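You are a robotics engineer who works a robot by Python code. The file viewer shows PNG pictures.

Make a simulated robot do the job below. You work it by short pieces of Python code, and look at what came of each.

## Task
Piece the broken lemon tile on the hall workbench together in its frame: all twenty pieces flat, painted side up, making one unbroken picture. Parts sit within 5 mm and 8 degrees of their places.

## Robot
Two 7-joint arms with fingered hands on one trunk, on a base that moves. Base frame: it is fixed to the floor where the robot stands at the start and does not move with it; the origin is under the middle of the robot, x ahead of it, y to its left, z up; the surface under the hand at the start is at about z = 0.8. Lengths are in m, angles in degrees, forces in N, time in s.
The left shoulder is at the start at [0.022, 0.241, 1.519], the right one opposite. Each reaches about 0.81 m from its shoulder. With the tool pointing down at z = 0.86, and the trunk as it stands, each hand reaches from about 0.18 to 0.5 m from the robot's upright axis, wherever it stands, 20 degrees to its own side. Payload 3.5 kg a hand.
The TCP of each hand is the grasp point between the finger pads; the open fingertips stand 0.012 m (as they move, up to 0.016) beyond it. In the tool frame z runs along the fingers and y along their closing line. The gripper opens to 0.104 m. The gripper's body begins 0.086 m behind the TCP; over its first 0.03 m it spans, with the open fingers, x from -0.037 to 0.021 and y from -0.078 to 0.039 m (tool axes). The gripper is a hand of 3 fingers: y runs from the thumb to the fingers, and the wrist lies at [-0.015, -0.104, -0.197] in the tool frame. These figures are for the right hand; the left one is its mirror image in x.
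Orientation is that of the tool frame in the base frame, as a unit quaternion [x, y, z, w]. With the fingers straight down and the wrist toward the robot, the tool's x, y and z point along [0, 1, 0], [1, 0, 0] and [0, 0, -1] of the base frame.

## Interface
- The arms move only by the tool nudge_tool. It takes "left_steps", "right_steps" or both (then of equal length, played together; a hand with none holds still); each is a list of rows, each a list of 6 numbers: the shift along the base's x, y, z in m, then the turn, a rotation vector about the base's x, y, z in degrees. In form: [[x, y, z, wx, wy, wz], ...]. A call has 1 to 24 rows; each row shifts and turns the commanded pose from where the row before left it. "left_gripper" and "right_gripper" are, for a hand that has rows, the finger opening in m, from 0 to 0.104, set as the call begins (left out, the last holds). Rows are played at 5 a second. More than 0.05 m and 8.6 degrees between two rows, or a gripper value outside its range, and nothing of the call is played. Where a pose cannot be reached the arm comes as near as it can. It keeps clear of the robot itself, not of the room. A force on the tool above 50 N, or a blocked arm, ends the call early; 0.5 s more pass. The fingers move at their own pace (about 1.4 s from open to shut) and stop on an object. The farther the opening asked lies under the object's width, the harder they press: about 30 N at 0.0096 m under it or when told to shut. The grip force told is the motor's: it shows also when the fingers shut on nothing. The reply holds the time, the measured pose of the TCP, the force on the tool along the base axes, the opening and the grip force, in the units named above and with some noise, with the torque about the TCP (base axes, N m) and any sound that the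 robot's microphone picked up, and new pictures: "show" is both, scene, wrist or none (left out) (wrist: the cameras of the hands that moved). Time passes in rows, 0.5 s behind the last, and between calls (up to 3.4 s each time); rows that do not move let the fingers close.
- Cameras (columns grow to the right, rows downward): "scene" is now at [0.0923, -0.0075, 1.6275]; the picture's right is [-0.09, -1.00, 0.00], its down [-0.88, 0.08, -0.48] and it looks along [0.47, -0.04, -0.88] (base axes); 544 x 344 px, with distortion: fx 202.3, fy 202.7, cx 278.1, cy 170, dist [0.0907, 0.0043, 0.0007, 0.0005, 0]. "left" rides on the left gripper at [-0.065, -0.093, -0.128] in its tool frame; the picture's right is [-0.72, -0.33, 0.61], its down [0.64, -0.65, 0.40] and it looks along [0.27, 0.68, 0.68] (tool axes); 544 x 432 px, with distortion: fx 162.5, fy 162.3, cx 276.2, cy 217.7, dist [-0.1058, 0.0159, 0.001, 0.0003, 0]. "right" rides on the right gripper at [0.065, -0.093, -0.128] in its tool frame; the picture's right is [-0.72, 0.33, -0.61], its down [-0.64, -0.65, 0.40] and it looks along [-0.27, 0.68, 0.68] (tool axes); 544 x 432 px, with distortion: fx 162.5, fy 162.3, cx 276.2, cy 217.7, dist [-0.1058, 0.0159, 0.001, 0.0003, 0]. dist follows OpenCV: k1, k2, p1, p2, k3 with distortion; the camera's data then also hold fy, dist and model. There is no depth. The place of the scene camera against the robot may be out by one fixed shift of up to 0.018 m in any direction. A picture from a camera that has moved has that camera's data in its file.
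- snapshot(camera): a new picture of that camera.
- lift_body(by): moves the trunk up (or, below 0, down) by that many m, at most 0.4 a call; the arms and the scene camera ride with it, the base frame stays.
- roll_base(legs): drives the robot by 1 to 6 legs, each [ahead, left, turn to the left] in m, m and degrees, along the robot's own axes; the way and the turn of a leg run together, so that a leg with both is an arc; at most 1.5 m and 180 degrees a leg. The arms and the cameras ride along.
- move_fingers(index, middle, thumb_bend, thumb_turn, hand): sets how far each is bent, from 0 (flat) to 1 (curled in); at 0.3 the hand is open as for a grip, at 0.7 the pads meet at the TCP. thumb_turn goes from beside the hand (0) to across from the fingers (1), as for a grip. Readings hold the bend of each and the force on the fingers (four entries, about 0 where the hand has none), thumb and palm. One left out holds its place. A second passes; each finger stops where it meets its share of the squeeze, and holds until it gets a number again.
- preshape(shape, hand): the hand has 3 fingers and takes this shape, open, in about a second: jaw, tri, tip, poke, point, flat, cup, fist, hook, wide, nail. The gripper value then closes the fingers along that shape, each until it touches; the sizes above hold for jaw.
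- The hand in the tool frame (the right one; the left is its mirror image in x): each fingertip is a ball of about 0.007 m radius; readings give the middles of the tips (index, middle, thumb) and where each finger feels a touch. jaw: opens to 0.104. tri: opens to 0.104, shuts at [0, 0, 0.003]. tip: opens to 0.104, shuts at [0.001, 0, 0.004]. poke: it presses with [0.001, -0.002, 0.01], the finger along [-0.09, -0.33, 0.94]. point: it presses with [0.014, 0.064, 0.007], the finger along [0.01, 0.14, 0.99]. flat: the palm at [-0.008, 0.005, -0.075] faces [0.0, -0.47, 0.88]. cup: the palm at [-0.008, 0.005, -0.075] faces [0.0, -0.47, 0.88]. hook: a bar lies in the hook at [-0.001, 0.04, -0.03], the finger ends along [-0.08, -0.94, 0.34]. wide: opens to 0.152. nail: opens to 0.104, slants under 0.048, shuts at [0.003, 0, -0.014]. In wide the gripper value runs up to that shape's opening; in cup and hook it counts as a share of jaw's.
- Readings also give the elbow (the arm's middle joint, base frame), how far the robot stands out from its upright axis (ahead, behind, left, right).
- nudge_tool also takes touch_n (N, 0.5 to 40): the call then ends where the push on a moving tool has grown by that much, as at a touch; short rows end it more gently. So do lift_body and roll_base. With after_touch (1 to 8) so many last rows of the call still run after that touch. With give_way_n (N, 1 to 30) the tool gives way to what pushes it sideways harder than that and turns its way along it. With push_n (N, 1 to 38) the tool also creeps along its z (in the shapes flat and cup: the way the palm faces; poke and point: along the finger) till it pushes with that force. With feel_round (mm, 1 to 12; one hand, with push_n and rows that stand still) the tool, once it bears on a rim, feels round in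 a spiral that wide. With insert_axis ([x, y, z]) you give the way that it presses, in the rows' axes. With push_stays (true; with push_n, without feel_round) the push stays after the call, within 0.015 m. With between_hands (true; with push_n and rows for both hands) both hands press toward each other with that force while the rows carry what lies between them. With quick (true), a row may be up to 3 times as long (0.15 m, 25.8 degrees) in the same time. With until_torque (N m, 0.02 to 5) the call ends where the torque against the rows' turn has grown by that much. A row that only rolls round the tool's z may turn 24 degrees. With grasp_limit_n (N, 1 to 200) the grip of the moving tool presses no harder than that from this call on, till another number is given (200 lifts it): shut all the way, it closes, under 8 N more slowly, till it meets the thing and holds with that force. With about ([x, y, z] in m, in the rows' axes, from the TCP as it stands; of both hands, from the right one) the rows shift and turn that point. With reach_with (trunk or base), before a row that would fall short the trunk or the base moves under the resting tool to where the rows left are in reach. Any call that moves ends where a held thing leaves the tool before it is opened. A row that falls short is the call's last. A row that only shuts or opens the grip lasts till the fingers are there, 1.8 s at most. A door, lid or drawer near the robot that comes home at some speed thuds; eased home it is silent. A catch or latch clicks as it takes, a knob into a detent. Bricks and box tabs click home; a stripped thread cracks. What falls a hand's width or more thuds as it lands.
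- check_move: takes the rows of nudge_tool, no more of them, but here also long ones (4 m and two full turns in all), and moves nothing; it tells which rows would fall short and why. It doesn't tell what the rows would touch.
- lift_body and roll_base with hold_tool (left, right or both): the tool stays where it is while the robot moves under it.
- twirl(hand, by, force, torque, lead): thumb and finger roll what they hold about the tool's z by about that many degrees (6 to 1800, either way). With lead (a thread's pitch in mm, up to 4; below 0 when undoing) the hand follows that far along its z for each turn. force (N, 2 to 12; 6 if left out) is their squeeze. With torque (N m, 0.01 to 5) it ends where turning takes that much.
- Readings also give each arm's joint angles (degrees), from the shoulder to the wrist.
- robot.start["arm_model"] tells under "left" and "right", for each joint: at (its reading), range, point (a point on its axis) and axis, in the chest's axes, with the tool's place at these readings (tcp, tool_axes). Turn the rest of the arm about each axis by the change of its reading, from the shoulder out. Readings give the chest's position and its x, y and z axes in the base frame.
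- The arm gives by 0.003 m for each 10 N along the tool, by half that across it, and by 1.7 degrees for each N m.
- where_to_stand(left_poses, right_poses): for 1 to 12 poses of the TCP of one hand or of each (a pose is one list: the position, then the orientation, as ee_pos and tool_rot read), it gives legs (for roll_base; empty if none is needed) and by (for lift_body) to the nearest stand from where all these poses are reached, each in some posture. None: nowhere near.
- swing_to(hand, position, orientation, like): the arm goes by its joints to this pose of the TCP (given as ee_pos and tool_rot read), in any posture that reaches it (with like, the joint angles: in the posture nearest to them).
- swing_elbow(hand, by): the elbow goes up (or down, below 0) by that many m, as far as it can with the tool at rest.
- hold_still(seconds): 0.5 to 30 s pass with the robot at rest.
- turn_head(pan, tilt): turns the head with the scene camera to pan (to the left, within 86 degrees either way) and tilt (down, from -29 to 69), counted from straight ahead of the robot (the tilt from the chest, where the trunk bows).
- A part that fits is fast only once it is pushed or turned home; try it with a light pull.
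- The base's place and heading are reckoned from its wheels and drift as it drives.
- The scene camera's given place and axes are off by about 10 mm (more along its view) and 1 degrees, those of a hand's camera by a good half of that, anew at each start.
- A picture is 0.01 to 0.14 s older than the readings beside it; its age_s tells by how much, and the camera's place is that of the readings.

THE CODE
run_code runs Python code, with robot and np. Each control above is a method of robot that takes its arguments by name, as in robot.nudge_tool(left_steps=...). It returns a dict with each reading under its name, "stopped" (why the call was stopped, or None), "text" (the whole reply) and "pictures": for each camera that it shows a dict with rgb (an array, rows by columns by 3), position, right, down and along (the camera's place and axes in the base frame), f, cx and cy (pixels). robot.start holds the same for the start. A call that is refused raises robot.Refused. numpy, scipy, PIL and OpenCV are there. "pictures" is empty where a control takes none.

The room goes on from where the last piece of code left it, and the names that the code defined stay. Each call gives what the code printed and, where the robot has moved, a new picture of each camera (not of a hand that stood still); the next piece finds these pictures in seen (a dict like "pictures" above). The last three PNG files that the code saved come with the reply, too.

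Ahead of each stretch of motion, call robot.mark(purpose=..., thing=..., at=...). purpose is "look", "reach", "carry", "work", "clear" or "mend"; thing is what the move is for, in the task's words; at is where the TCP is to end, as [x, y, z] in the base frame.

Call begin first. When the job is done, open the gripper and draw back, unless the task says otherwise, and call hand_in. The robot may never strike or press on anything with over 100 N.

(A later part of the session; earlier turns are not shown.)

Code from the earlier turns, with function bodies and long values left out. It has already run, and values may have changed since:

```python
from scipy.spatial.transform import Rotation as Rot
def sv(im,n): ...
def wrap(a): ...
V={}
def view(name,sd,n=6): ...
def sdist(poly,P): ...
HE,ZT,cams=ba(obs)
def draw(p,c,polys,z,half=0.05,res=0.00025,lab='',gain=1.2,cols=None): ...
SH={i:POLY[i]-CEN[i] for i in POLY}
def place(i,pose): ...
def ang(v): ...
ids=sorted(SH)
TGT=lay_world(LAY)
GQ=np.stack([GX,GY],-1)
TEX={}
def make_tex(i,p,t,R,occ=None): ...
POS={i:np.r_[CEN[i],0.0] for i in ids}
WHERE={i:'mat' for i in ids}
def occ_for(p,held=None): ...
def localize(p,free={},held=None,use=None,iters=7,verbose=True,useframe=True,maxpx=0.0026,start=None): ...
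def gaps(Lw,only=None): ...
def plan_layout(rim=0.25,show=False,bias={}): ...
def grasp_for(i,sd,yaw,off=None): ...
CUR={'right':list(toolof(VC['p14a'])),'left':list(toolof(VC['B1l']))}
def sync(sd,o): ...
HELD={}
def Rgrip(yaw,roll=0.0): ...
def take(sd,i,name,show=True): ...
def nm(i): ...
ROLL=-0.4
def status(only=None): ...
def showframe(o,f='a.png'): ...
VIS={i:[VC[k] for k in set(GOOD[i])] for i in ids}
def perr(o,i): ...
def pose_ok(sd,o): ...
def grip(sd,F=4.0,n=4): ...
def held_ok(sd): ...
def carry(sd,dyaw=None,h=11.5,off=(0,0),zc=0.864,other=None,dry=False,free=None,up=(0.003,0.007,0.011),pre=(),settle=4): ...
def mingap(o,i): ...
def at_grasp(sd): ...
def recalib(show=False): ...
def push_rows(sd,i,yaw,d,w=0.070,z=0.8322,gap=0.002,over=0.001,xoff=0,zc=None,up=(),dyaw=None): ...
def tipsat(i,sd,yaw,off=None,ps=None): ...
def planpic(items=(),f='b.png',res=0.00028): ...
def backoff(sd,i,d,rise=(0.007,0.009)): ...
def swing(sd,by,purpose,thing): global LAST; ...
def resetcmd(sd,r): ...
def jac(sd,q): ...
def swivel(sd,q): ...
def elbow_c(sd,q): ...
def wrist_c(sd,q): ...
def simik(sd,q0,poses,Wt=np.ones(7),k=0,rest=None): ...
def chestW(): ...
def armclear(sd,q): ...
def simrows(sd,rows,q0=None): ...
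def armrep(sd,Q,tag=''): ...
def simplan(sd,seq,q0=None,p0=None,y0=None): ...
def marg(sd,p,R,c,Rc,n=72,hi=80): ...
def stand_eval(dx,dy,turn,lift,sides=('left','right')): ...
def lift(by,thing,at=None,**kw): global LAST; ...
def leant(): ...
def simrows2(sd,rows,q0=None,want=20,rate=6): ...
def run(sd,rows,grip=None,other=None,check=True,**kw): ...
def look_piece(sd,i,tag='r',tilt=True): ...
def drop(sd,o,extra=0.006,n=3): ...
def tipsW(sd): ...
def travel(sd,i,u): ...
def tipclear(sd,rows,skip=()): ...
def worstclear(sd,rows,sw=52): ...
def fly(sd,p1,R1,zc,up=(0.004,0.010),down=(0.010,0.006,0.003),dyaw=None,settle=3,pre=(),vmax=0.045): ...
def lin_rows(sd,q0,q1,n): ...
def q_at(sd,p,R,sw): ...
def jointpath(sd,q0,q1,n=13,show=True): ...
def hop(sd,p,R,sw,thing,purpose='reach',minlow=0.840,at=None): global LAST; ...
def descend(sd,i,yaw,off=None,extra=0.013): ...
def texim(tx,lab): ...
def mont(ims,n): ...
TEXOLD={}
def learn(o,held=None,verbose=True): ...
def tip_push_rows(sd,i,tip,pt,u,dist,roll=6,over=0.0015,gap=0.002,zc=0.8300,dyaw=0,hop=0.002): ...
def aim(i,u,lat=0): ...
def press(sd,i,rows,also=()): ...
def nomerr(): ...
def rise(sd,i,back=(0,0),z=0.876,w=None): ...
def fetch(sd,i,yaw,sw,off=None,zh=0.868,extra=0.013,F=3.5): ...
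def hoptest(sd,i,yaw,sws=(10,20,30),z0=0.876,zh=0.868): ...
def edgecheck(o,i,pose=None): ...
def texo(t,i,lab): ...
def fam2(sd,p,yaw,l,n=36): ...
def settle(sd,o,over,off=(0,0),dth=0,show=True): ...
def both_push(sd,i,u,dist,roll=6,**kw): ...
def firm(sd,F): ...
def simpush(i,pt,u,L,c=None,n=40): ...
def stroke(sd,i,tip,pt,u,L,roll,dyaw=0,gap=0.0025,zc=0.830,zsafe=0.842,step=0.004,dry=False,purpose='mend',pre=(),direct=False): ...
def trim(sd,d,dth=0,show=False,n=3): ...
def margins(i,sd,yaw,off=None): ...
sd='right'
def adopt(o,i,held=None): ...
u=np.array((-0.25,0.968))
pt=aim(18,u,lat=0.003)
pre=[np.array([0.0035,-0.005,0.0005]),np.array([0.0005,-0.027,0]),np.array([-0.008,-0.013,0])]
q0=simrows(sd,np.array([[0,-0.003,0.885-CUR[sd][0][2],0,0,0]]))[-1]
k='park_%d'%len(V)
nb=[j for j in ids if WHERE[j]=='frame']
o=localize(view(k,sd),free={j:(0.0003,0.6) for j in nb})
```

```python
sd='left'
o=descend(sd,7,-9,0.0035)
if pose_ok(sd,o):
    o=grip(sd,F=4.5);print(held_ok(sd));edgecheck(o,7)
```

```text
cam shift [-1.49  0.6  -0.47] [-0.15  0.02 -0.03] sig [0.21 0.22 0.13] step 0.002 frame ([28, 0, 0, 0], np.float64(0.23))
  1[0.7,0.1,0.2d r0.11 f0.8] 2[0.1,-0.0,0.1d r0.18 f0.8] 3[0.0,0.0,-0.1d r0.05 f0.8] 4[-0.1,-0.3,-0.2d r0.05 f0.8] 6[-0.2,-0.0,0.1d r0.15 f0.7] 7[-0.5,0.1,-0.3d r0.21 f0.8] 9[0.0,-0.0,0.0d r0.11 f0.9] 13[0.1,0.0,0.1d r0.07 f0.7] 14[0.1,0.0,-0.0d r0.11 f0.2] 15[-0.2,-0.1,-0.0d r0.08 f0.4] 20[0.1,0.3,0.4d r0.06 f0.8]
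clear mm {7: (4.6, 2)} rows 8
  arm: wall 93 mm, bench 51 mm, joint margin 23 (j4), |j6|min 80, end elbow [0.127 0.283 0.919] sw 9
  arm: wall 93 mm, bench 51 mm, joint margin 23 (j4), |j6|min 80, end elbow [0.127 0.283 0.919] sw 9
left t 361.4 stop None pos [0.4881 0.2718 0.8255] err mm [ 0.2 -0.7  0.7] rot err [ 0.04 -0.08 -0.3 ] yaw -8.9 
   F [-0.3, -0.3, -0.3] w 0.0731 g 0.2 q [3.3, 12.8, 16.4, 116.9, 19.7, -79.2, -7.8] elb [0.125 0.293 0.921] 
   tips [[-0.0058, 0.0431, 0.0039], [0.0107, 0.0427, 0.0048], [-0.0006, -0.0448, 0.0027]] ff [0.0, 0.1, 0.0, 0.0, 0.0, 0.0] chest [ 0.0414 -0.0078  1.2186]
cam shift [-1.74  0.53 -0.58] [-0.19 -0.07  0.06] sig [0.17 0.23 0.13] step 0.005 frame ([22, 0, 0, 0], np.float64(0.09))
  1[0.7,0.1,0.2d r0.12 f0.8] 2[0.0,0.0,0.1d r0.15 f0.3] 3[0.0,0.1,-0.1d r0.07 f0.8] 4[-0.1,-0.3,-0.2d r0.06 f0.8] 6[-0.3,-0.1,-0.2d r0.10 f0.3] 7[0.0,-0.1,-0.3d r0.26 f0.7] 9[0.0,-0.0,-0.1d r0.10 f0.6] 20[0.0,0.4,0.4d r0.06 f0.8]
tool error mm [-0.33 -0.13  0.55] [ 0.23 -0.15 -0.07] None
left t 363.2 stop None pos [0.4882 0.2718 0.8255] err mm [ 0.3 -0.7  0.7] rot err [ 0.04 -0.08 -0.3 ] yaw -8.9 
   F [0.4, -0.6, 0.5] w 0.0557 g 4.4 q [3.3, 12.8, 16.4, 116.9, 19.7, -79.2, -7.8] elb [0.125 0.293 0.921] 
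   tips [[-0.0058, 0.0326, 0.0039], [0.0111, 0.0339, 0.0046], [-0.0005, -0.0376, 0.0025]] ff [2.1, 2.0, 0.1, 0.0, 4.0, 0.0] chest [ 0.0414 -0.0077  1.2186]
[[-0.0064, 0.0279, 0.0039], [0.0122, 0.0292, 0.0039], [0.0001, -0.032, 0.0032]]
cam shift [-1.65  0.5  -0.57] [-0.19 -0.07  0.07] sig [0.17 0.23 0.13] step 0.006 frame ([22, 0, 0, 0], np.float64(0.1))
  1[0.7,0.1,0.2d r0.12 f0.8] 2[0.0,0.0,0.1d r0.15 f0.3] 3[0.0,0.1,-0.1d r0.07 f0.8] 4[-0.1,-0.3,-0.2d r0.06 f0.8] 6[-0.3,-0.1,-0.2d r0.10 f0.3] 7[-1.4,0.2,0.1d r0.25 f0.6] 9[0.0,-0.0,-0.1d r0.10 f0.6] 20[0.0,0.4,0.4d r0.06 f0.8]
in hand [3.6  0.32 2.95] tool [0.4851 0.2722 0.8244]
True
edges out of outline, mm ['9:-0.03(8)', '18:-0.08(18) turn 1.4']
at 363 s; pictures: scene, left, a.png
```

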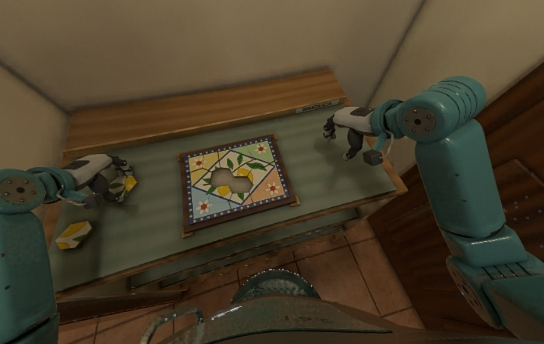

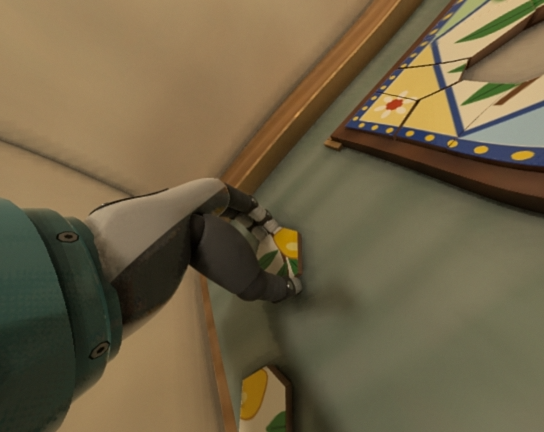

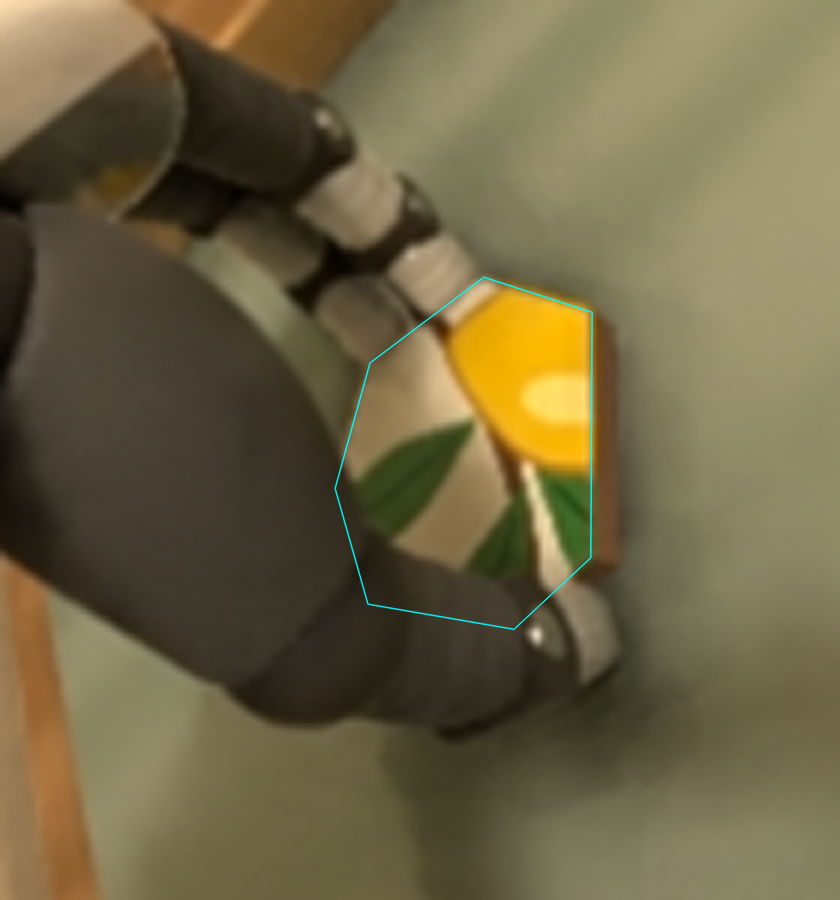

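```python
Psave=POS[7].copy();WHERE[7]='mat';POS[7]=Psave+np.array([0.0014,-0.0002,0])
ims=[];OO={}
try:
    for k in ['v7_189','g7_190','p18_186','c18_181']:
        oo=localize(V[k],free={7:(0.0007,1)},verbose=False);OO[k]=oo
        if 7 in oo['P']:
            print(k,np.round(oo['P'][7][0],4),round(oo['infos'][7]['rel'],2));edgecheck(oo,7)
            t,R=oo['P'][7]
            ims.append(draw(oo['cam'],t[:2],[place(7,np.r_[t[:2],ang(R[:2,0])])],ZT,0.045,0.00015,gain=1.5))
finally:
    WHERE[7]='hand';POS[7]=Psave
print(len(VIS[7]))
sv(np.concatenate([np.concatenate(ims[:2],1),np.concatenate(ims[2:4],1)],0),'a.png')
```

```text
v7_189 [0.4874 0.2757 0.8215] 0.21
edges out of outline, mm ['15:-0.22(13) turn 0.0', '9:-0.17(11) turn 1.3', '18:0.10(17) turn 0.0', '6:-0.17(5)', '20:1.02(4)', '3:-0.02(11) turn 0.7']
g7_190 [0.4874 0.2756 0.8215] 0.26
edges out of outline, mm ['9:-0.14(10) turn 1.6', '18:-0.11(18) turn 0.0', '6:-0.02(3)', '3:0.41(4)']
p18_186 [0.4874 0.2754 0.8215] 0.2
edges out of outline, mm ['15:-0.31(13) turn -0.2', '9:-0.11(11) turn 1.6', '18:-0.13(18) turn -0.7', '6:-0.08(6)', '4:-0.08(13) turn 0.0', '20:-0.34(9)', '3:-0.01(11) turn -2.0']
c18_181 [0.4874 0.2753 0.8215] 0.2
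edges out of outline, mm ['15:-0.43(13) turn -0.5', '9:0.01(11) turn 1.3', '18:-0.08(18) turn -0.2', '6:-0.18(5)', '4:-0.18(14) turn -0.2', '20:-0.36(10) turn -1.3', '3:-0.19(11) turn 0.0']
14
at 363 s; pictures: a.png
```

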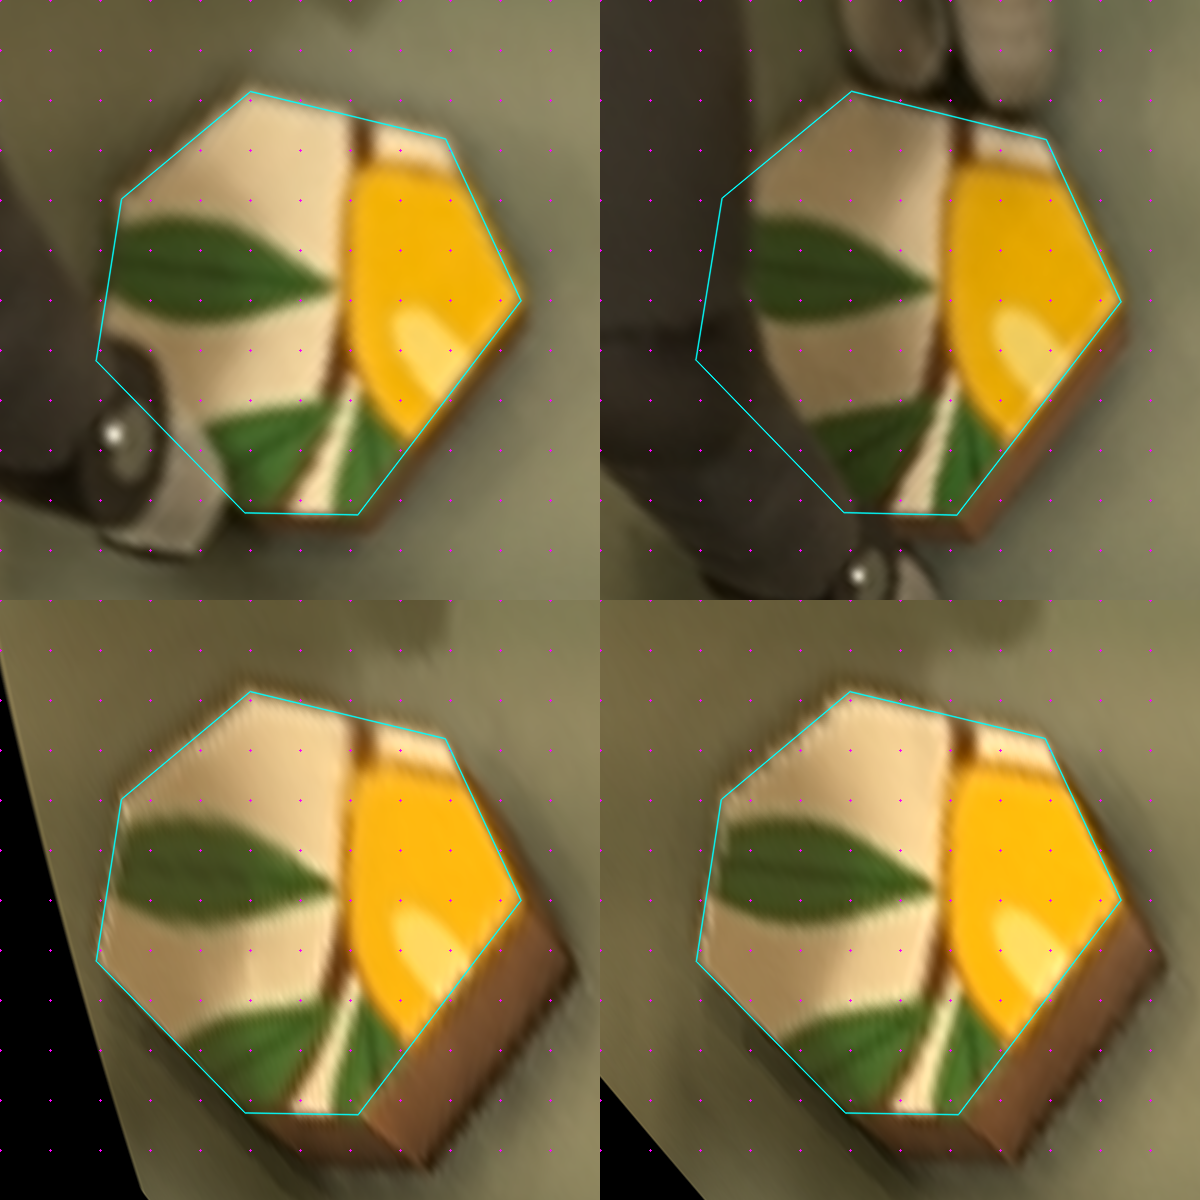

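```python
old=(HELD['left'][1].copy(),HELD['left'][2].copy())
WHERE[7]='mat'
TEXOLD.setdefault(7,[]).append(TEX[7])
oo=OO['g7_190'];t,R=oo['P'][7];TEX[7]=make_tex(7,oo['cam'],t,R,occ_for(oo['cam'],None))
o=take('left',7,'h7_191');edgecheck(o,7)
print('change',np.round((HELD['left'][1]-old[0])*1e3,2),np.round(Rot.from_matrix(HELD['left'][2]@old[1].T).as_rotvec(degrees=True),2))
oo=OO['p18_186'];t,R=oo['P'][7];WHERE[7]='mat';TEX[7]=make_tex(7,oo['cam'],t,R,occ_for(oo['cam'],None));WHERE[7]='hand'
print(TEX[7]['ok'][sdist(SH[7],GQ)<0].mean())
def slot(i,off,dth=0):
    L={j:POS[j] for j in ids if WHERE[j]=='frame'};L[i]=TGT[i]+np.array([off[0]*1e-3,off[1]*1e-3,dth]);return {k:np.round(v,1).tolist() for k,v in gaps(L,[i]).items()}
for off in ((0,0),(-0.3,-0.4),(-0.3,-0.7),(0,-0.6)):
    print(off,slot(7,off))
```

```text
cam shift [-1.61  0.54 -0.57] [-0.2  -0.06  0.06] sig [0.16 0.23 0.13] step 0.006 frame ([22, 0, 0, 0], np.float64(0.09))
  1[0.7,0.2,0.2d r0.12 f0.8] 2[0.0,0.0,0.1d r0.15 f0.3] 3[0.0,0.1,-0.1d r0.07 f0.8] 4[-0.1,-0.3,-0.2d r0.06 f0.8] 6[-0.3,-0.1,-0.2d r0.10 f0.3] 7[-0.1,0.0,0.3d r0.06 f0.6] 9[0.0,-0.0,-0.1d r0.10 f0.6] 20[0.0,0.4,0.4d r0.06 f0.8]
in hand [3.61 0.23 2.91] tool [0.4851 0.2723 0.8244]
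edges out of outline, mm ['9:-0.01(8)', '18:-0.03(17) turn 1.4']
change [ 0.01 -0.09 -0.04] [-0.01  0.02 -0.29]
1.0
(0, 0) {(3, 7): [0.8, 1.1], (6, 7): [1.0, 2.5], (4, 7): [0.6, 1.0], (7, 20): [1.8, 2.0], (7, 18): [1.1, 2.0], (7, 15): [2.2, 1.7]}
(-0.3, -0.4) {(3, 7): [0.9, 1.2], (6, 7): [1.3, 2.7], (4, 7): [1.0, 1.5], (7, 20): [2.2, 2.4], (7, 18): [0.9, 1.8], (7, 15): [1.9, 1.3]}
(-0.3, -0.7) {(3, 7): [0.8, 1.1], (6, 7): [1.5, 3.0], (4, 7): [1.3, 1.8], (7, 20): [2.3, 2.5], (7, 18): [0.9, 1.9], (7, 15): [1.6, 1.1]}
(0, -0.6) {(3, 7): [0.6, 0.9], (6, 7): [1.6, 3.0], (4, 7): [1.1, 1.6], (7, 20): [2.0, 2.1], (7, 18): [1.2, 2.1], (7, 15): [1.6, 1.1]}
at 363 s; pictures: a.png
```

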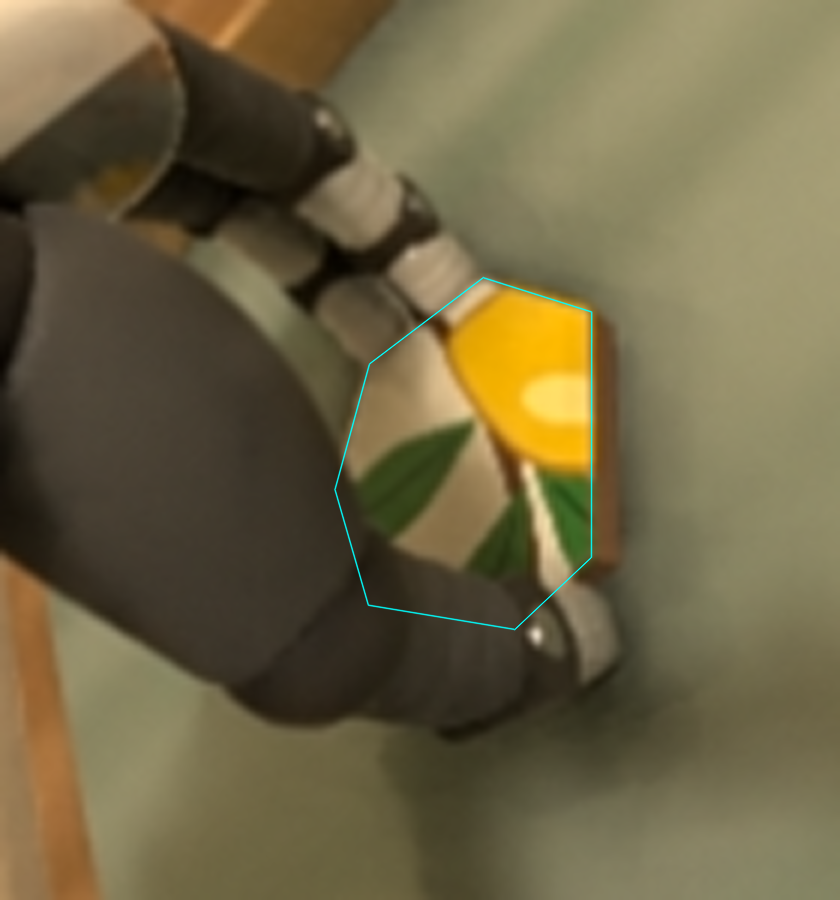

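```python
rows=carry(sd,dyaw=-63,h=13.5,off=(-0.1,-0.5),zc=0.862,dry=True)
for f_ in (simrows,simrows2):
    Q=f_(sd,rows);armrep(sd,Q);print(np.round(Q[-1]),len(rows))
o=carry(sd,dyaw=-63,h=13.5,off=(-0.1,-0.5),zc=0.862)
```

```text
clear mm {3: (3.5, 15), 4: (3.5, 15), 6: (3.5, 15), 15: (3.5, 15), 18: (3.5, 15), 20: (3.5, 15)} rows 20
every row is in reach
left fingertips at the last pose, as now bent (base frame): [[0.534, -0.043, 0.842], [0.549, -0.035, 0.843], [0.505, 0.023, 0.843]]
  arm: wall 78 mm, bench 38 mm, joint margin 21 (j4), |j6|min 80, end elbow [0.196 0.263 0.93 ] sw 17
[ 18.  12. -16. 112.  39. -89. -34.] 20
  arm: wall 78 mm, bench 38 mm, joint margin 21 (j4), |j6|min 80, end elbow [0.196 0.263 0.93 ] sw 17
[ 18.  12. -16. 112.  39. -89. -34.] 20
clear mm {3: (3.5, 15), 4: (3.5, 15), 6: (3.5, 15), 15: (3.5, 15), 18: (3.5, 15), 20: (3.5, 15)} rows 20
  arm: wall 78 mm, bench 38 mm, joint margin 21 (j4), |j6|min 80, end elbow [0.196 0.263 0.93 ] sw 17
  arm: wall 78 mm, bench 38 mm, joint margin 21 (j4), |j6|min 80, end elbow [0.196 0.263 0.93 ] sw 17
left t 367.3 stop None pos [0.4379 0.0309 0.847 ] err mm [0.8 1.  0.7] rot err [-0.13  0.    0.09] yaw -71.3 
   F [0.2, 0.3, -0.4] w 0.0555 g 4.6 q [19.0, 14.6, -18.4, 112.4, 41.0, -86.6, -31.4] elb [0.2   0.279 0.932] 
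   tips [[-0.0058, 0.0326, 0.0039], [0.0111, 0.0339, 0.0046], [-0.0005, -0.0376, 0.0025]] ff [2.0, 2.0, 0.0, 0.1, 4.0, 0.1] chest [ 0.042  -0.0088  1.2182]
[[-0.0066, 0.0279, 0.0036], [0.0126, 0.0297, 0.0036], [0.0006, -0.0329, 0.0024]]
cam shift [-0.07  0.49 -1.15] [-0.2   0.05  0.09] sig [0.2  0.17 0.17] step 0.003 frame ([5, 0, 27, 21], np.float64(0.12))
  1[0.3,-0.3,-0.2d r0.14 f0.7] 4[-0.1,-0.5,-0.3d r0.12 f0.5] 5[0.0,0.1,0.0d r0.19 f0.8] 6[-0.1,-0.0,0.1d r0.14 f0.7] 8[0.1,-0.1,-0.1d r0.08 f0.8] 10[-0.0,0.0,-0.1d r0.19 f0.8] 11[-0.0,0.1,-0.1d r0.13 f0.8] 12[-0.1,0.1,-0.0d r0.18 f0.9] 15[-0.1,-0.1,-0.2d r0.08 f0.3] 16[0.1,-0.0,-0.0d r0.06 f0.8] 17[0.0,0.1,0.0d r0.20 f0.9] 18[-0.0,-0.0,0.0d r0.13 f0.8] 19[0.0,-0.0,0.1d r0.16 f0.9]
  held moved (world axes) [-0.12 -0.01  0.02] [-0.75 -0.56 -0.38] rel 0.16 frac 0.55 sig [0.23 0.18 0.31 0.71 0.67 0.35]
piece 7 vs target: xy mm [-0.34  0.41] bottom over floor 13.14 rot [-0.93 -0.44 -0.04]
gaps {(3, 7): [1.2, 1.4], (6, 7): [0.7, 2.2], (4, 7): [-0.2, 0.4], (7, 20): [2.0, 2.1], (7, 18): [0.8, 1.8], (7, 15): [2.7, 2.0]}
err [-0.3   0.33 13.14 -0.04]
at 367 s; pictures: scene, left, a.png
```

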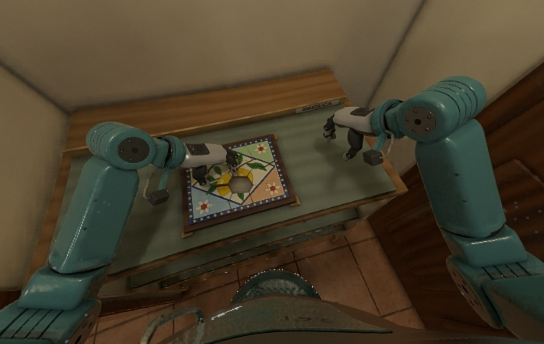

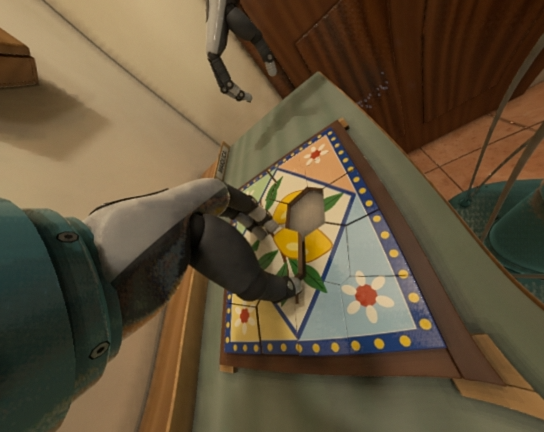

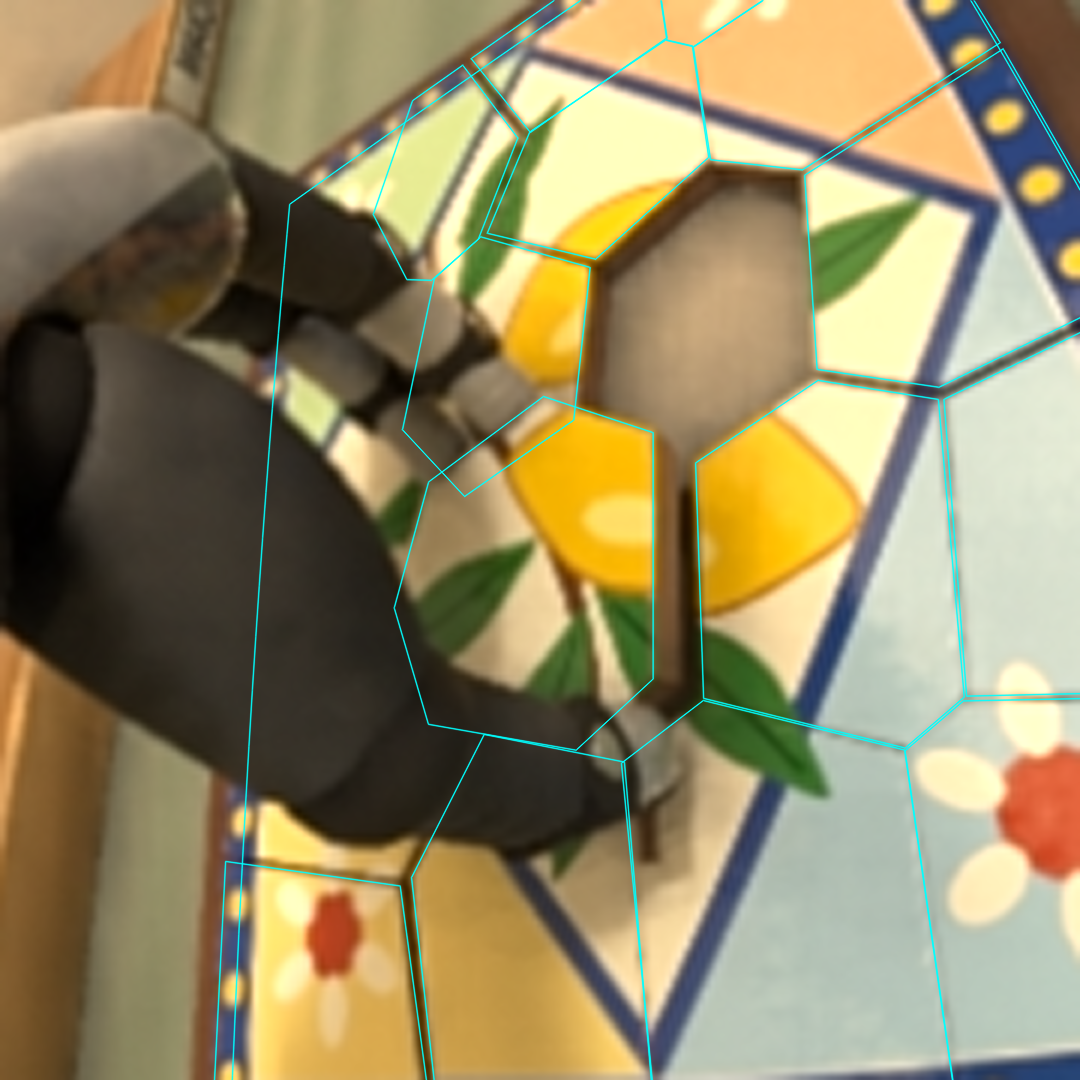

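```python
POS[4]=POS[4]+np.array([0,-0.00045,-0.3]);POS[1]=POS[1]+np.array([0.0006,-0.0001,0.1]);POS[20]=POS[20]+np.array([0.0,0.0002,0.25])
o=settle(sd,o,10.0,off=(-0.15,-0.85))
print(mingap(o,7))
```

```text
left t 368.4 stop None pos [0.4375 0.0292 0.8418] err mm [ 0.3  0.6 -1.3] rot err [-0.13  0.    0.05] yaw -71.3 
   F [0.5, -0.3, -0.4] w 0.0555 g 4.7 q [18.9, 14.5, -18.6, 111.9, 40.7, -86.0, -31.7] elb [0.201 0.276 0.934] 
   tips [[-0.0058, 0.0326, 0.0039], [0.0111, 0.0339, 0.0046], [-0.0005, -0.0376, 0.0025]] ff [2.0, 2.0, 0.0, 0.0, 4.0, 0.0] chest [ 0.042  -0.0087  1.2182]
[[-0.0065, 0.0273, 0.0039], [0.0122, 0.0289, 0.0042], [0.0006, -0.0323, 0.002]] [0.35, 0.29, -0.38]
cam shift [-0.33  0.23 -0.81] [-0.18  0.05  0.11] sig [0.2  0.17 0.16] step 0.001 frame ([2, 0, 27, 21], np.float64(0.12))
  1[0.1,-0.2,-0.2d r0.14 f0.7] 4[-0.0,-0.1,-0.0d r0.11 f0.5] 5[0.0,0.1,0.0d r0.19 f0.8] 6[-0.1,-0.0,0.0d r0.14 f0.7] 8[0.1,-0.1,-0.1d r0.08 f0.8] 10[-0.0,0.0,-0.1d r0.19 f0.8] 11[-0.0,0.0,-0.2d r0.14 f0.8] 12[-0.1,0.1,-0.0d r0.19 f0.9] 15[-0.0,-0.1,-0.2d r0.08 f0.3] 16[0.1,-0.0,0.0d r0.06 f0.8] 17[0.0,0.1,-0.0d r0.20 f0.9] 18[-0.0,-0.1,-0.0d r0.13 f0.8] 19[0.0,-0.0,0.1d r0.16 f0.9]
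  held moved (world axes) [-0.13 -0.02  0.01] [-0.74 -0.54 -0.42] rel 0.16 frac 0.55 sig [0.23 0.19 0.31 0.73 0.69 0.37]
piece 7 vs target: xy mm [-0.29 -1.08] bottom over floor 9.76 rot [-0.91 -0.45 -0.09]
gaps {(3, 7): [0.5, 0.8], (6, 7): [2.1, 3.6], (4, 7): [1.2, 1.8], (7, 20): [2.4, 2.7], (7, 18): [1.1, 2.1], (7, 15): [1.2, 0.6]}
err [-0.25 -1.16  9.76 -0.09]
0.6147487089496015
at 368 s; pictures: scene, left, a.png
```

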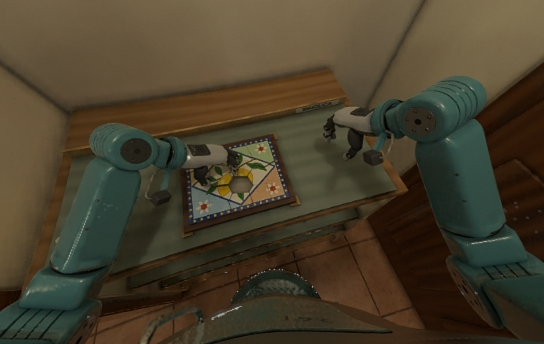

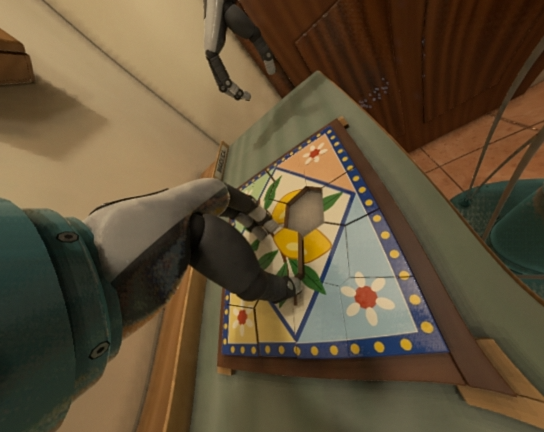

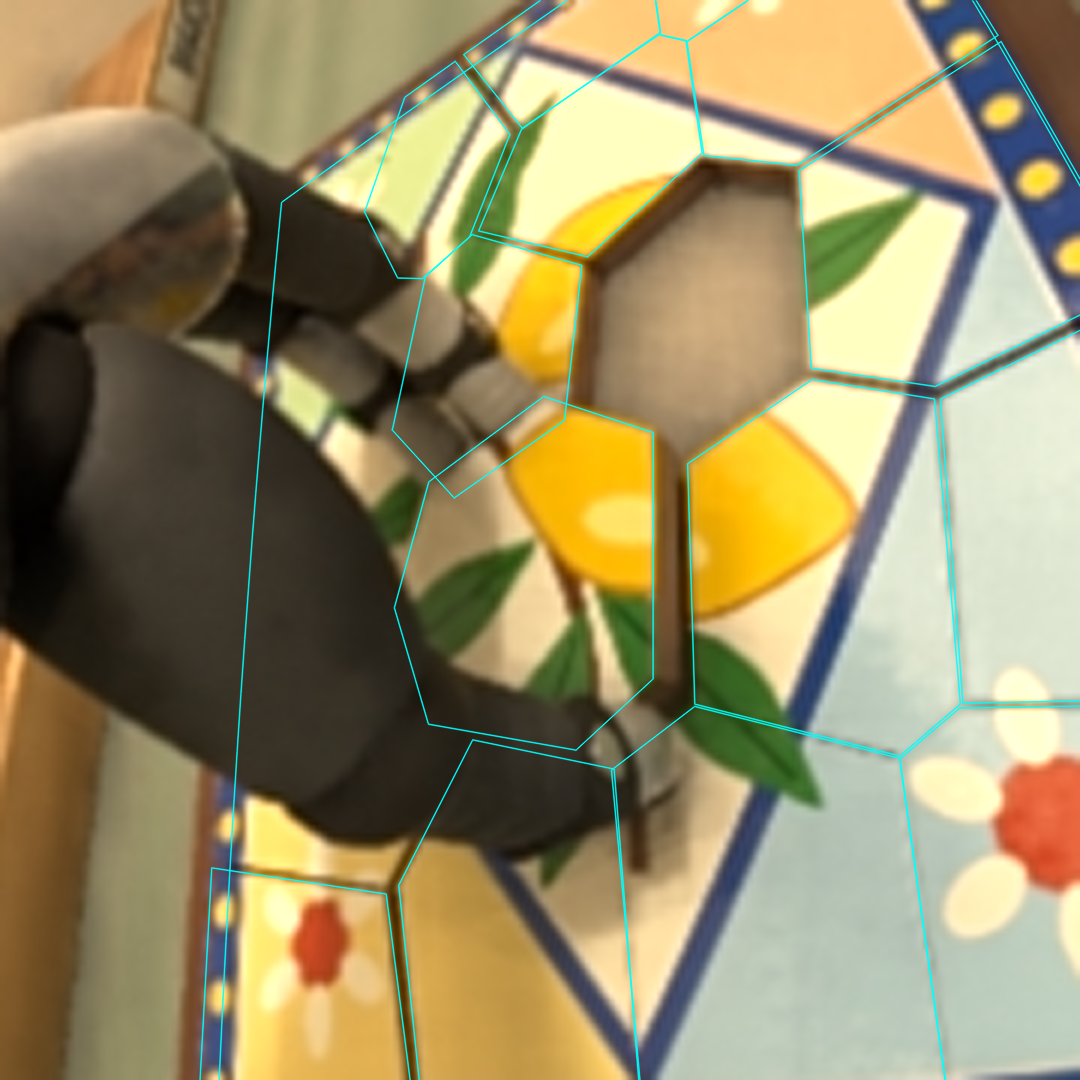

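```python
o=trim(sd,(0,0.35,-0.7),0,show=False)
print(perr(o,7),mingap(o,7))
```

```text
left t 369.5 stop None pos [0.4382 0.0297 0.843 ] err mm [1.  0.7 0.6] rot err [-0.13  0.    0.05] yaw -71.3 
   F [-0.3, -0.7, 1.0] w 0.0553 g 5.0 q [18.8, 14.6, -18.5, 111.8, 40.8, -86.0, -31.8] elb [0.198 0.278 0.936] 
   tips [[-0.0056, 0.0332, 0.0037], [0.0111, 0.0339, 0.0046], [-0.0008, -0.0383, 0.0027]] ff [2.8, 1.7, 0.1, 0.1, 4.6, 0.0] chest [ 0.042  -0.0088  1.2182]
[[-0.0047, 0.0281, 0.0038], [0.0111, 0.0289, 0.0038], [-0.0004, -0.032, 0.003]] [-0.14, 0.27, -0.43]
cam shift [-0.61  0.97 -0.74] [-0.2   0.03  0.06] sig [0.2  0.17 0.16] step 0.001 frame ([2, 0, 27, 21], np.float64(0.13))
  1[0.1,-0.2,-0.2d r0.14 f0.7] 4[-0.0,-0.1,-0.0d r0.11 f0.5] 5[0.0,0.1,0.0d r0.19 f0.8] 6[-0.1,-0.0,0.0d r0.13 f0.7] 8[0.1,-0.1,-0.1d r0.08 f0.8] 10[-0.0,0.0,-0.1d r0.19 f0.8] 11[-0.0,0.1,-0.2d r0.12 f0.8] 12[-0.1,0.1,-0.0d r0.19 f0.9] 15[-0.1,-0.1,-0.3d r0.09 f0.3] 16[0.1,-0.0,0.0d r0.06 f0.8] 17[0.0,0.0,0.0d r0.20 f0.9] 18[-0.0,-0.1,-0.0d r0.13 f0.8] 19[0.0,-0.0,0.1d r0.16 f0.9]
  held moved (world axes) [-0.16  0.05 -0.07] [-0.79  0.36  0.5 ] rel 0.16 frac 0.55 sig [0.23 0.18 0.31 0.72 0.67 0.35]
piece 7 vs target: xy mm [-0.09  0.02] bottom over floor 9.49 rot [-0.93  0.46  0.84]
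gaps {(3, 7): [0.7, 1.4], (6, 7): [1.0, 2.7], (4, 7): [-0.1, 1.0], (7, 20): [2.2, 2.1], (7, 18): [1.3, 1.6], (7, 15): [2.6, 1.4]}
[-0.1263 -0.0658  9.4874  0.8462] -0.05053252030337146
at 370 s; pictures: scene
```

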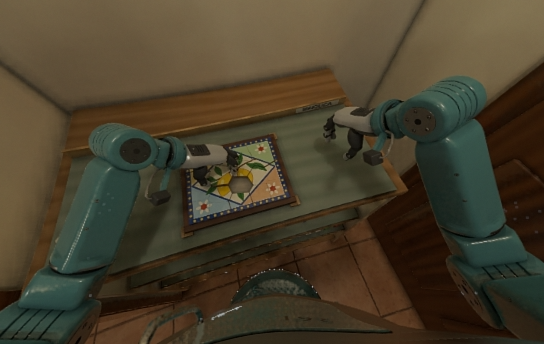

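```python
o=drop(sd,o)
print(np.round(tipsW(sd),4),np.round(place(7,POS[7]),4))
```

```text
left t 371.1 stop None pos [0.4382 0.0297 0.8432] err mm [1.  0.7 0.8] rot err [-0.13  0.    0.05] yaw -71.3 
   F [0.5, -1.0, 0.3] w 0.0652 g 0.0 q [18.8, 14.6, -18.5, 111.9, 40.8, -86.0, -31.7] elb [0.198 0.278 0.936] 
   tips [[-0.0049, 0.0398, 0.0045], [0.0105, 0.0404, 0.0043], [-0.0007, -0.0411, 0.0026]] ff [0.0, 0.0, 0.1, 0.0, 0.0, 0.0] chest [ 0.042  -0.0088  1.2182]
None
7 [0.4363 0.0309 0.8298] [  0.66  -0.05 -62.15] sig [0.6  0.47 0.94 0.61 0.51 0.27]
cam shift [-0.56  0.95 -0.66] [-0.21  0.04  0.05] sig [0.21 0.18 0.17] step 0.001 frame ([2, 0, 27, 21], np.float64(0.12))
  1[0.0,-0.3,-0.2d r0.14 f0.7] 3[-0.0,-0.2,0.3d r0.07 f0.1] 4[-0.0,0.0,0.1d r0.11 f0.5] 5[0.0,0.1,0.0d r0.19 f0.8] 6[-0.2,-0.1,-0.0d r0.13 f0.7] 7[-1.4,-0.3,-0.2d r0.11 f0.7] 8[0.1,-0.1,-0.0d r0.08 f0.8] 10[-0.0,0.0,-0.1d r0.17 f0.8] 11[-0.0,0.1,-0.2d r0.13 f0.8] 12[-0.1,0.1,-0.0d r0.19 f0.9] 15[-0.0,-0.3,-0.6d r0.08 f0.3] 16[0.1,-0.0,0.0d r0.06 f0.8] 17[0.0,0.0,-0.0d r0.20 f0.9] 18[-0.5,-0.3,-0.8d r0.13 f0.9] 19[0.0,-0.0,0.1d r0.16 f0.9]
shift [-1.39 -0.29 -0.19]
gaps {(3, 7): [2.0, 2.5], (6, 7): [0.6, 2.3], (4, 7): [0.7, 1.6], (7, 20): [3.5, 3.4], (7, 18): [0.6, 0.5], (7, 15): [2.9, 1.7]}
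[[ 0.4426 -0.0093  0.8379]
 [ 0.4574 -0.005   0.8382]
 [ 0.4209  0.0687  0.839 ]] [[ 0.4578  0.0065]
 [ 0.4287 -0.0009]
 [ 0.4073  0.0152]
 [ 0.4138  0.0551]
 [ 0.4289  0.0627]
 [ 0.4593  0.0531]
 [ 0.4674  0.0299]]
at 371 s; pictures: scene, left, a.png
```

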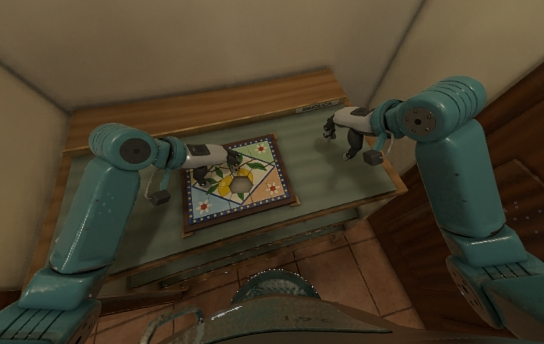

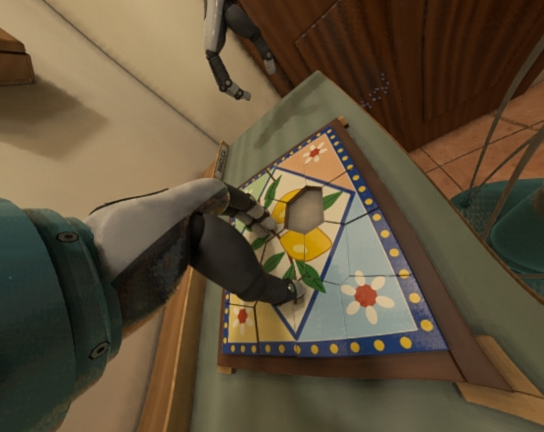

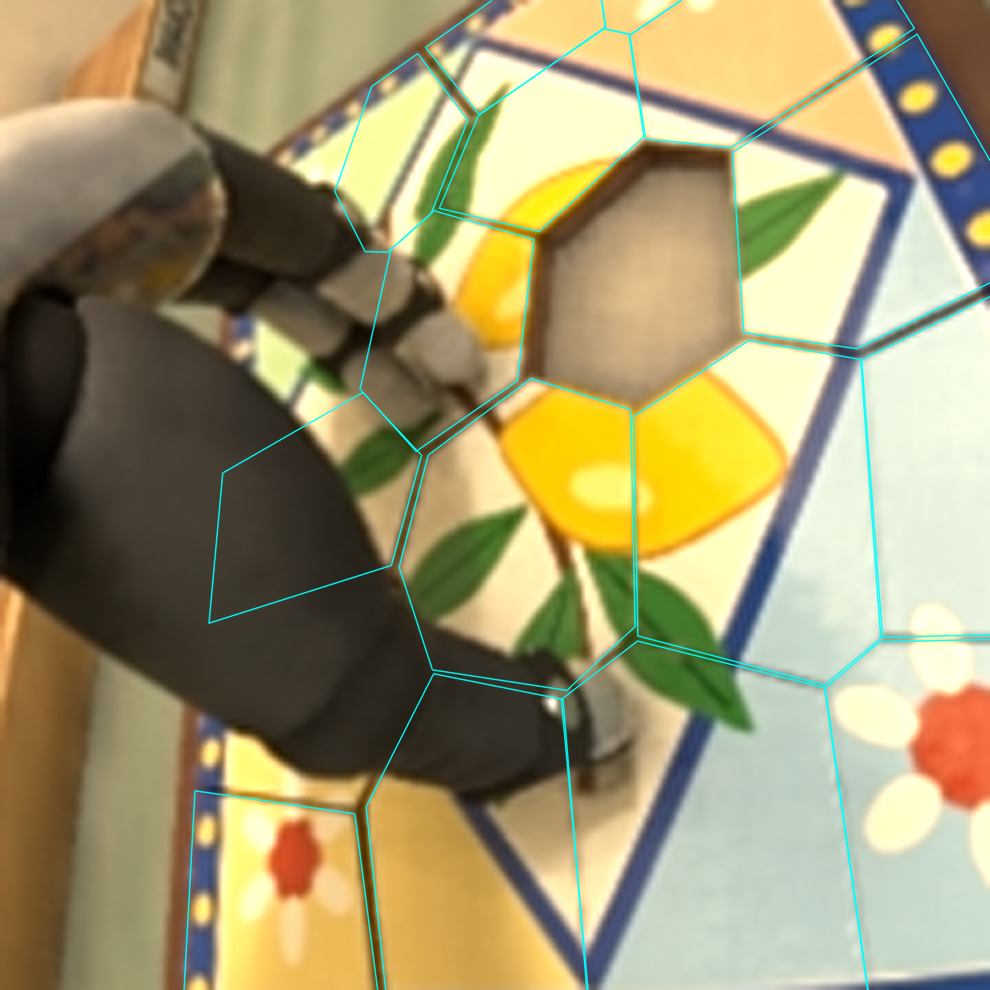

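```python
u=np.array((0.83,0.56));u/=np.linalg.norm(u)
pt=aim(7,u,lat=-0.003);print(pt)
rows=tip_push_rows(sd,7,1,pt,u,0.0032,roll=6,over=0.002,hop=0.003);tipclear(sd,rows)
armrep(sd,simrows(sd,rows))
ps=simpush(7,pt,u,0.002);print((ps-POS[7])*[1e3,1e3,1])
```

```text
[0.4125 0.0109]
0 [0.8409 0.8412 0.842 ] ['15:4.8', '15:5.1', '6:5.9']
1 [0.841  0.8412 0.8437] ['15:5.5', '15:5.1', '6:7.6']
2 [0.841  0.8412 0.8454] ['7:11.6', '7:5.2', '12:9.3']
3 [0.838  0.8382 0.8441] ['19:6.2', '7:5.5', '12:8.0']
4 [0.8325 0.8327 0.8408] ['19:3.5', '7:2.5', '12:4.7']
5 [0.8298 0.83   0.8393] ['19:3.0', '7:1.9', '12:3.2']
7 [0.8298 0.83   0.8393] ['18:3.2', '7:-1.5', '12:3.2']
8 [0.8298 0.83   0.8393] ['18:1.9', '7:-4.9', '12:3.2']
  arm: wall 108 mm, bench 41 mm, joint margin 21 (j4), |j6|min 86, end elbow [0.179 0.287 0.929] sw 22
[1.5689 1.2259 0.2565]
at 371 s; pictures: none, as the robot has not moved
```

```python
rows=tip_push_rows(sd,7,1,pt,u,0.0032,roll=6,over=0.002,hop=0.003,dyaw=10);tipclear(sd,rows)
o=press(sd,7,rows,also=[3,4,20,15,18])
plan_layout(rim=0.1,show=True)
```

```text
0 [0.8409 0.8412 0.842 ] ['15:4.8', '15:5.1', '6:5.9']
1 [0.841  0.8412 0.8437] ['15:5.3', '15:5.1', '6:7.6']
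2 [0.841  0.8412 0.8454] ['7:12.4', '7:5.2', '12:9.3']
3 [0.838  0.8382 0.8441] ['19:7.3', '7:5.5', '12:8.0']
4 [0.8325 0.8327 0.8408] ['19:4.9', '7:2.5', '12:4.7']
5 [0.8298 0.83   0.8393] ['19:4.4', '7:1.9', '12:3.2']
7 [0.8298 0.83   0.8393] ['18:5.9', '7:-1.5', '12:3.2']
8 [0.8298 0.83   0.8393] ['18:4.5', '7:-4.9', '12:3.2']
  arm: wall 113 mm, bench 39 mm, joint margin 18 (j4), |j6|min 86, end elbow [0.161 0.277 0.923] sw 18
  arm: wall 113 mm, bench 39 mm, joint margin 18 (j4), |j6|min 86, end elbow [0.161 0.277 0.923] sw 18
left t 373.6 stop None pos [0.386  0.0396 0.8391] err mm [0.3 0.6 0.6] rot err [-0.06 -0.22 -0.09] yaw -61.5 
   F [0.3, -1.4, -0.3] w 0.0658 g 0.1 q [11.3, 14.0, -22.3, 123.7, 27.6, -91.4, -17.7] elb [0.164 0.277 0.923] 
   tips [[-0.0049, 0.0398, 0.0045], [0.0105, 0.0404, 0.0043], [-0.001, -0.0417, 0.0022]] ff [0.0, 1.2, 0.1, 0.0, 0.0, 0.0] chest [ 0.0419 -0.0087  1.2182]
[None, [0.0158, 0.0372, 0.0053], None] [-0.71, -0.84, 0.06]
7 [0.4374 0.032  0.8303] [ -0.69   0.48 -63.63] sig [1.07 0.79 1.5  2.79 2.68 1.96]
cam shift [-1.02  0.31 -0.53] [-0.24 -0.01  0.14] sig [0.21 0.23 0.23] step 0.001 frame ([0, 0, 0, 21], np.float64(0.17))
  1[0.0,-0.3,-0.0d r0.12 f0.5] 4[0.1,0.7,0.5d r0.07 f0.2] 5[0.1,0.1,0.1d r0.20 f0.8] 6[-0.0,-0.1,-0.2d r0.10 f0.2] 7[1.4,1.2,-0.9d r0.25 f0.1] 8[0.1,-0.1,-0.0d r0.08 f0.8] 10[-0.0,0.0,-0.1d r0.16 f0.8] 11[-0.1,0.0,-0.1d r0.13 f0.6] 12[-0.1,0.0,0.0d r0.21 f0.7] 16[0.0,-0.0,0.0d r0.07 f0.8] 17[-0.0,0.0,-0.1d r0.17 f0.8] 18[-0.1,-0.0,0.1d r0.22 f0.7] 19[0.0,-0.0,0.2d r0.15 f0.9]
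shift [0. 0. 0.]
gaps {(3, 7): [2.0, 2.5], (6, 7): [0.5, 2.2], (4, 7): [1.5, 2.2], (7, 20): [3.5, 3.4], (7, 18): [0.6, 0.6], (7, 15): [2.9, 1.7]}
gaps {(1, 20): [1.3, 0.7], (1, 4): [2.9, 1.3], (3, 20): [2.0, 3.3], (3, 7): [2.0, 2.5], (3, 15): [0.1, -0.3], (2, 3): [-0.7, 0.2], (2, 15): [0.0, -0.1], (11, 15): [-0.1, 0.0], (17, 18): [0.2, 0.2], (12, 18): [0.3, 0.2], (6, 18): [0.7, 0.4], (4, 20): [2.7, 2.8], (4, 6): [0.1, 0.2], (4, 7): [1.5, 2.2], (18, 19): [1.3, 1.6], (7, 20): [3.5, 3.4], (7, 18): [0.6, 0.6], (7, 15): [2.9, 1.7], (15, 16): [1.1, 2.2], (20, 'F'): [-0.0, -0.0], (3, 'F'): [0.7, 1.4], (4, 'L'): [0.1, 0.2]}
planned gaps min 0.04 mean 1.16 max 2.78
{(8, 9): [0.5, 0.2], (7, 9): [0.0, 0.3], (9, 19): [0.8, 1.0], (9, 18): [2.7, 2.8], (9, 15): [2.4, 1.4], (9, 16): [0.8, 1.0]}
at 374 s; pictures: scene, left, a.png
```

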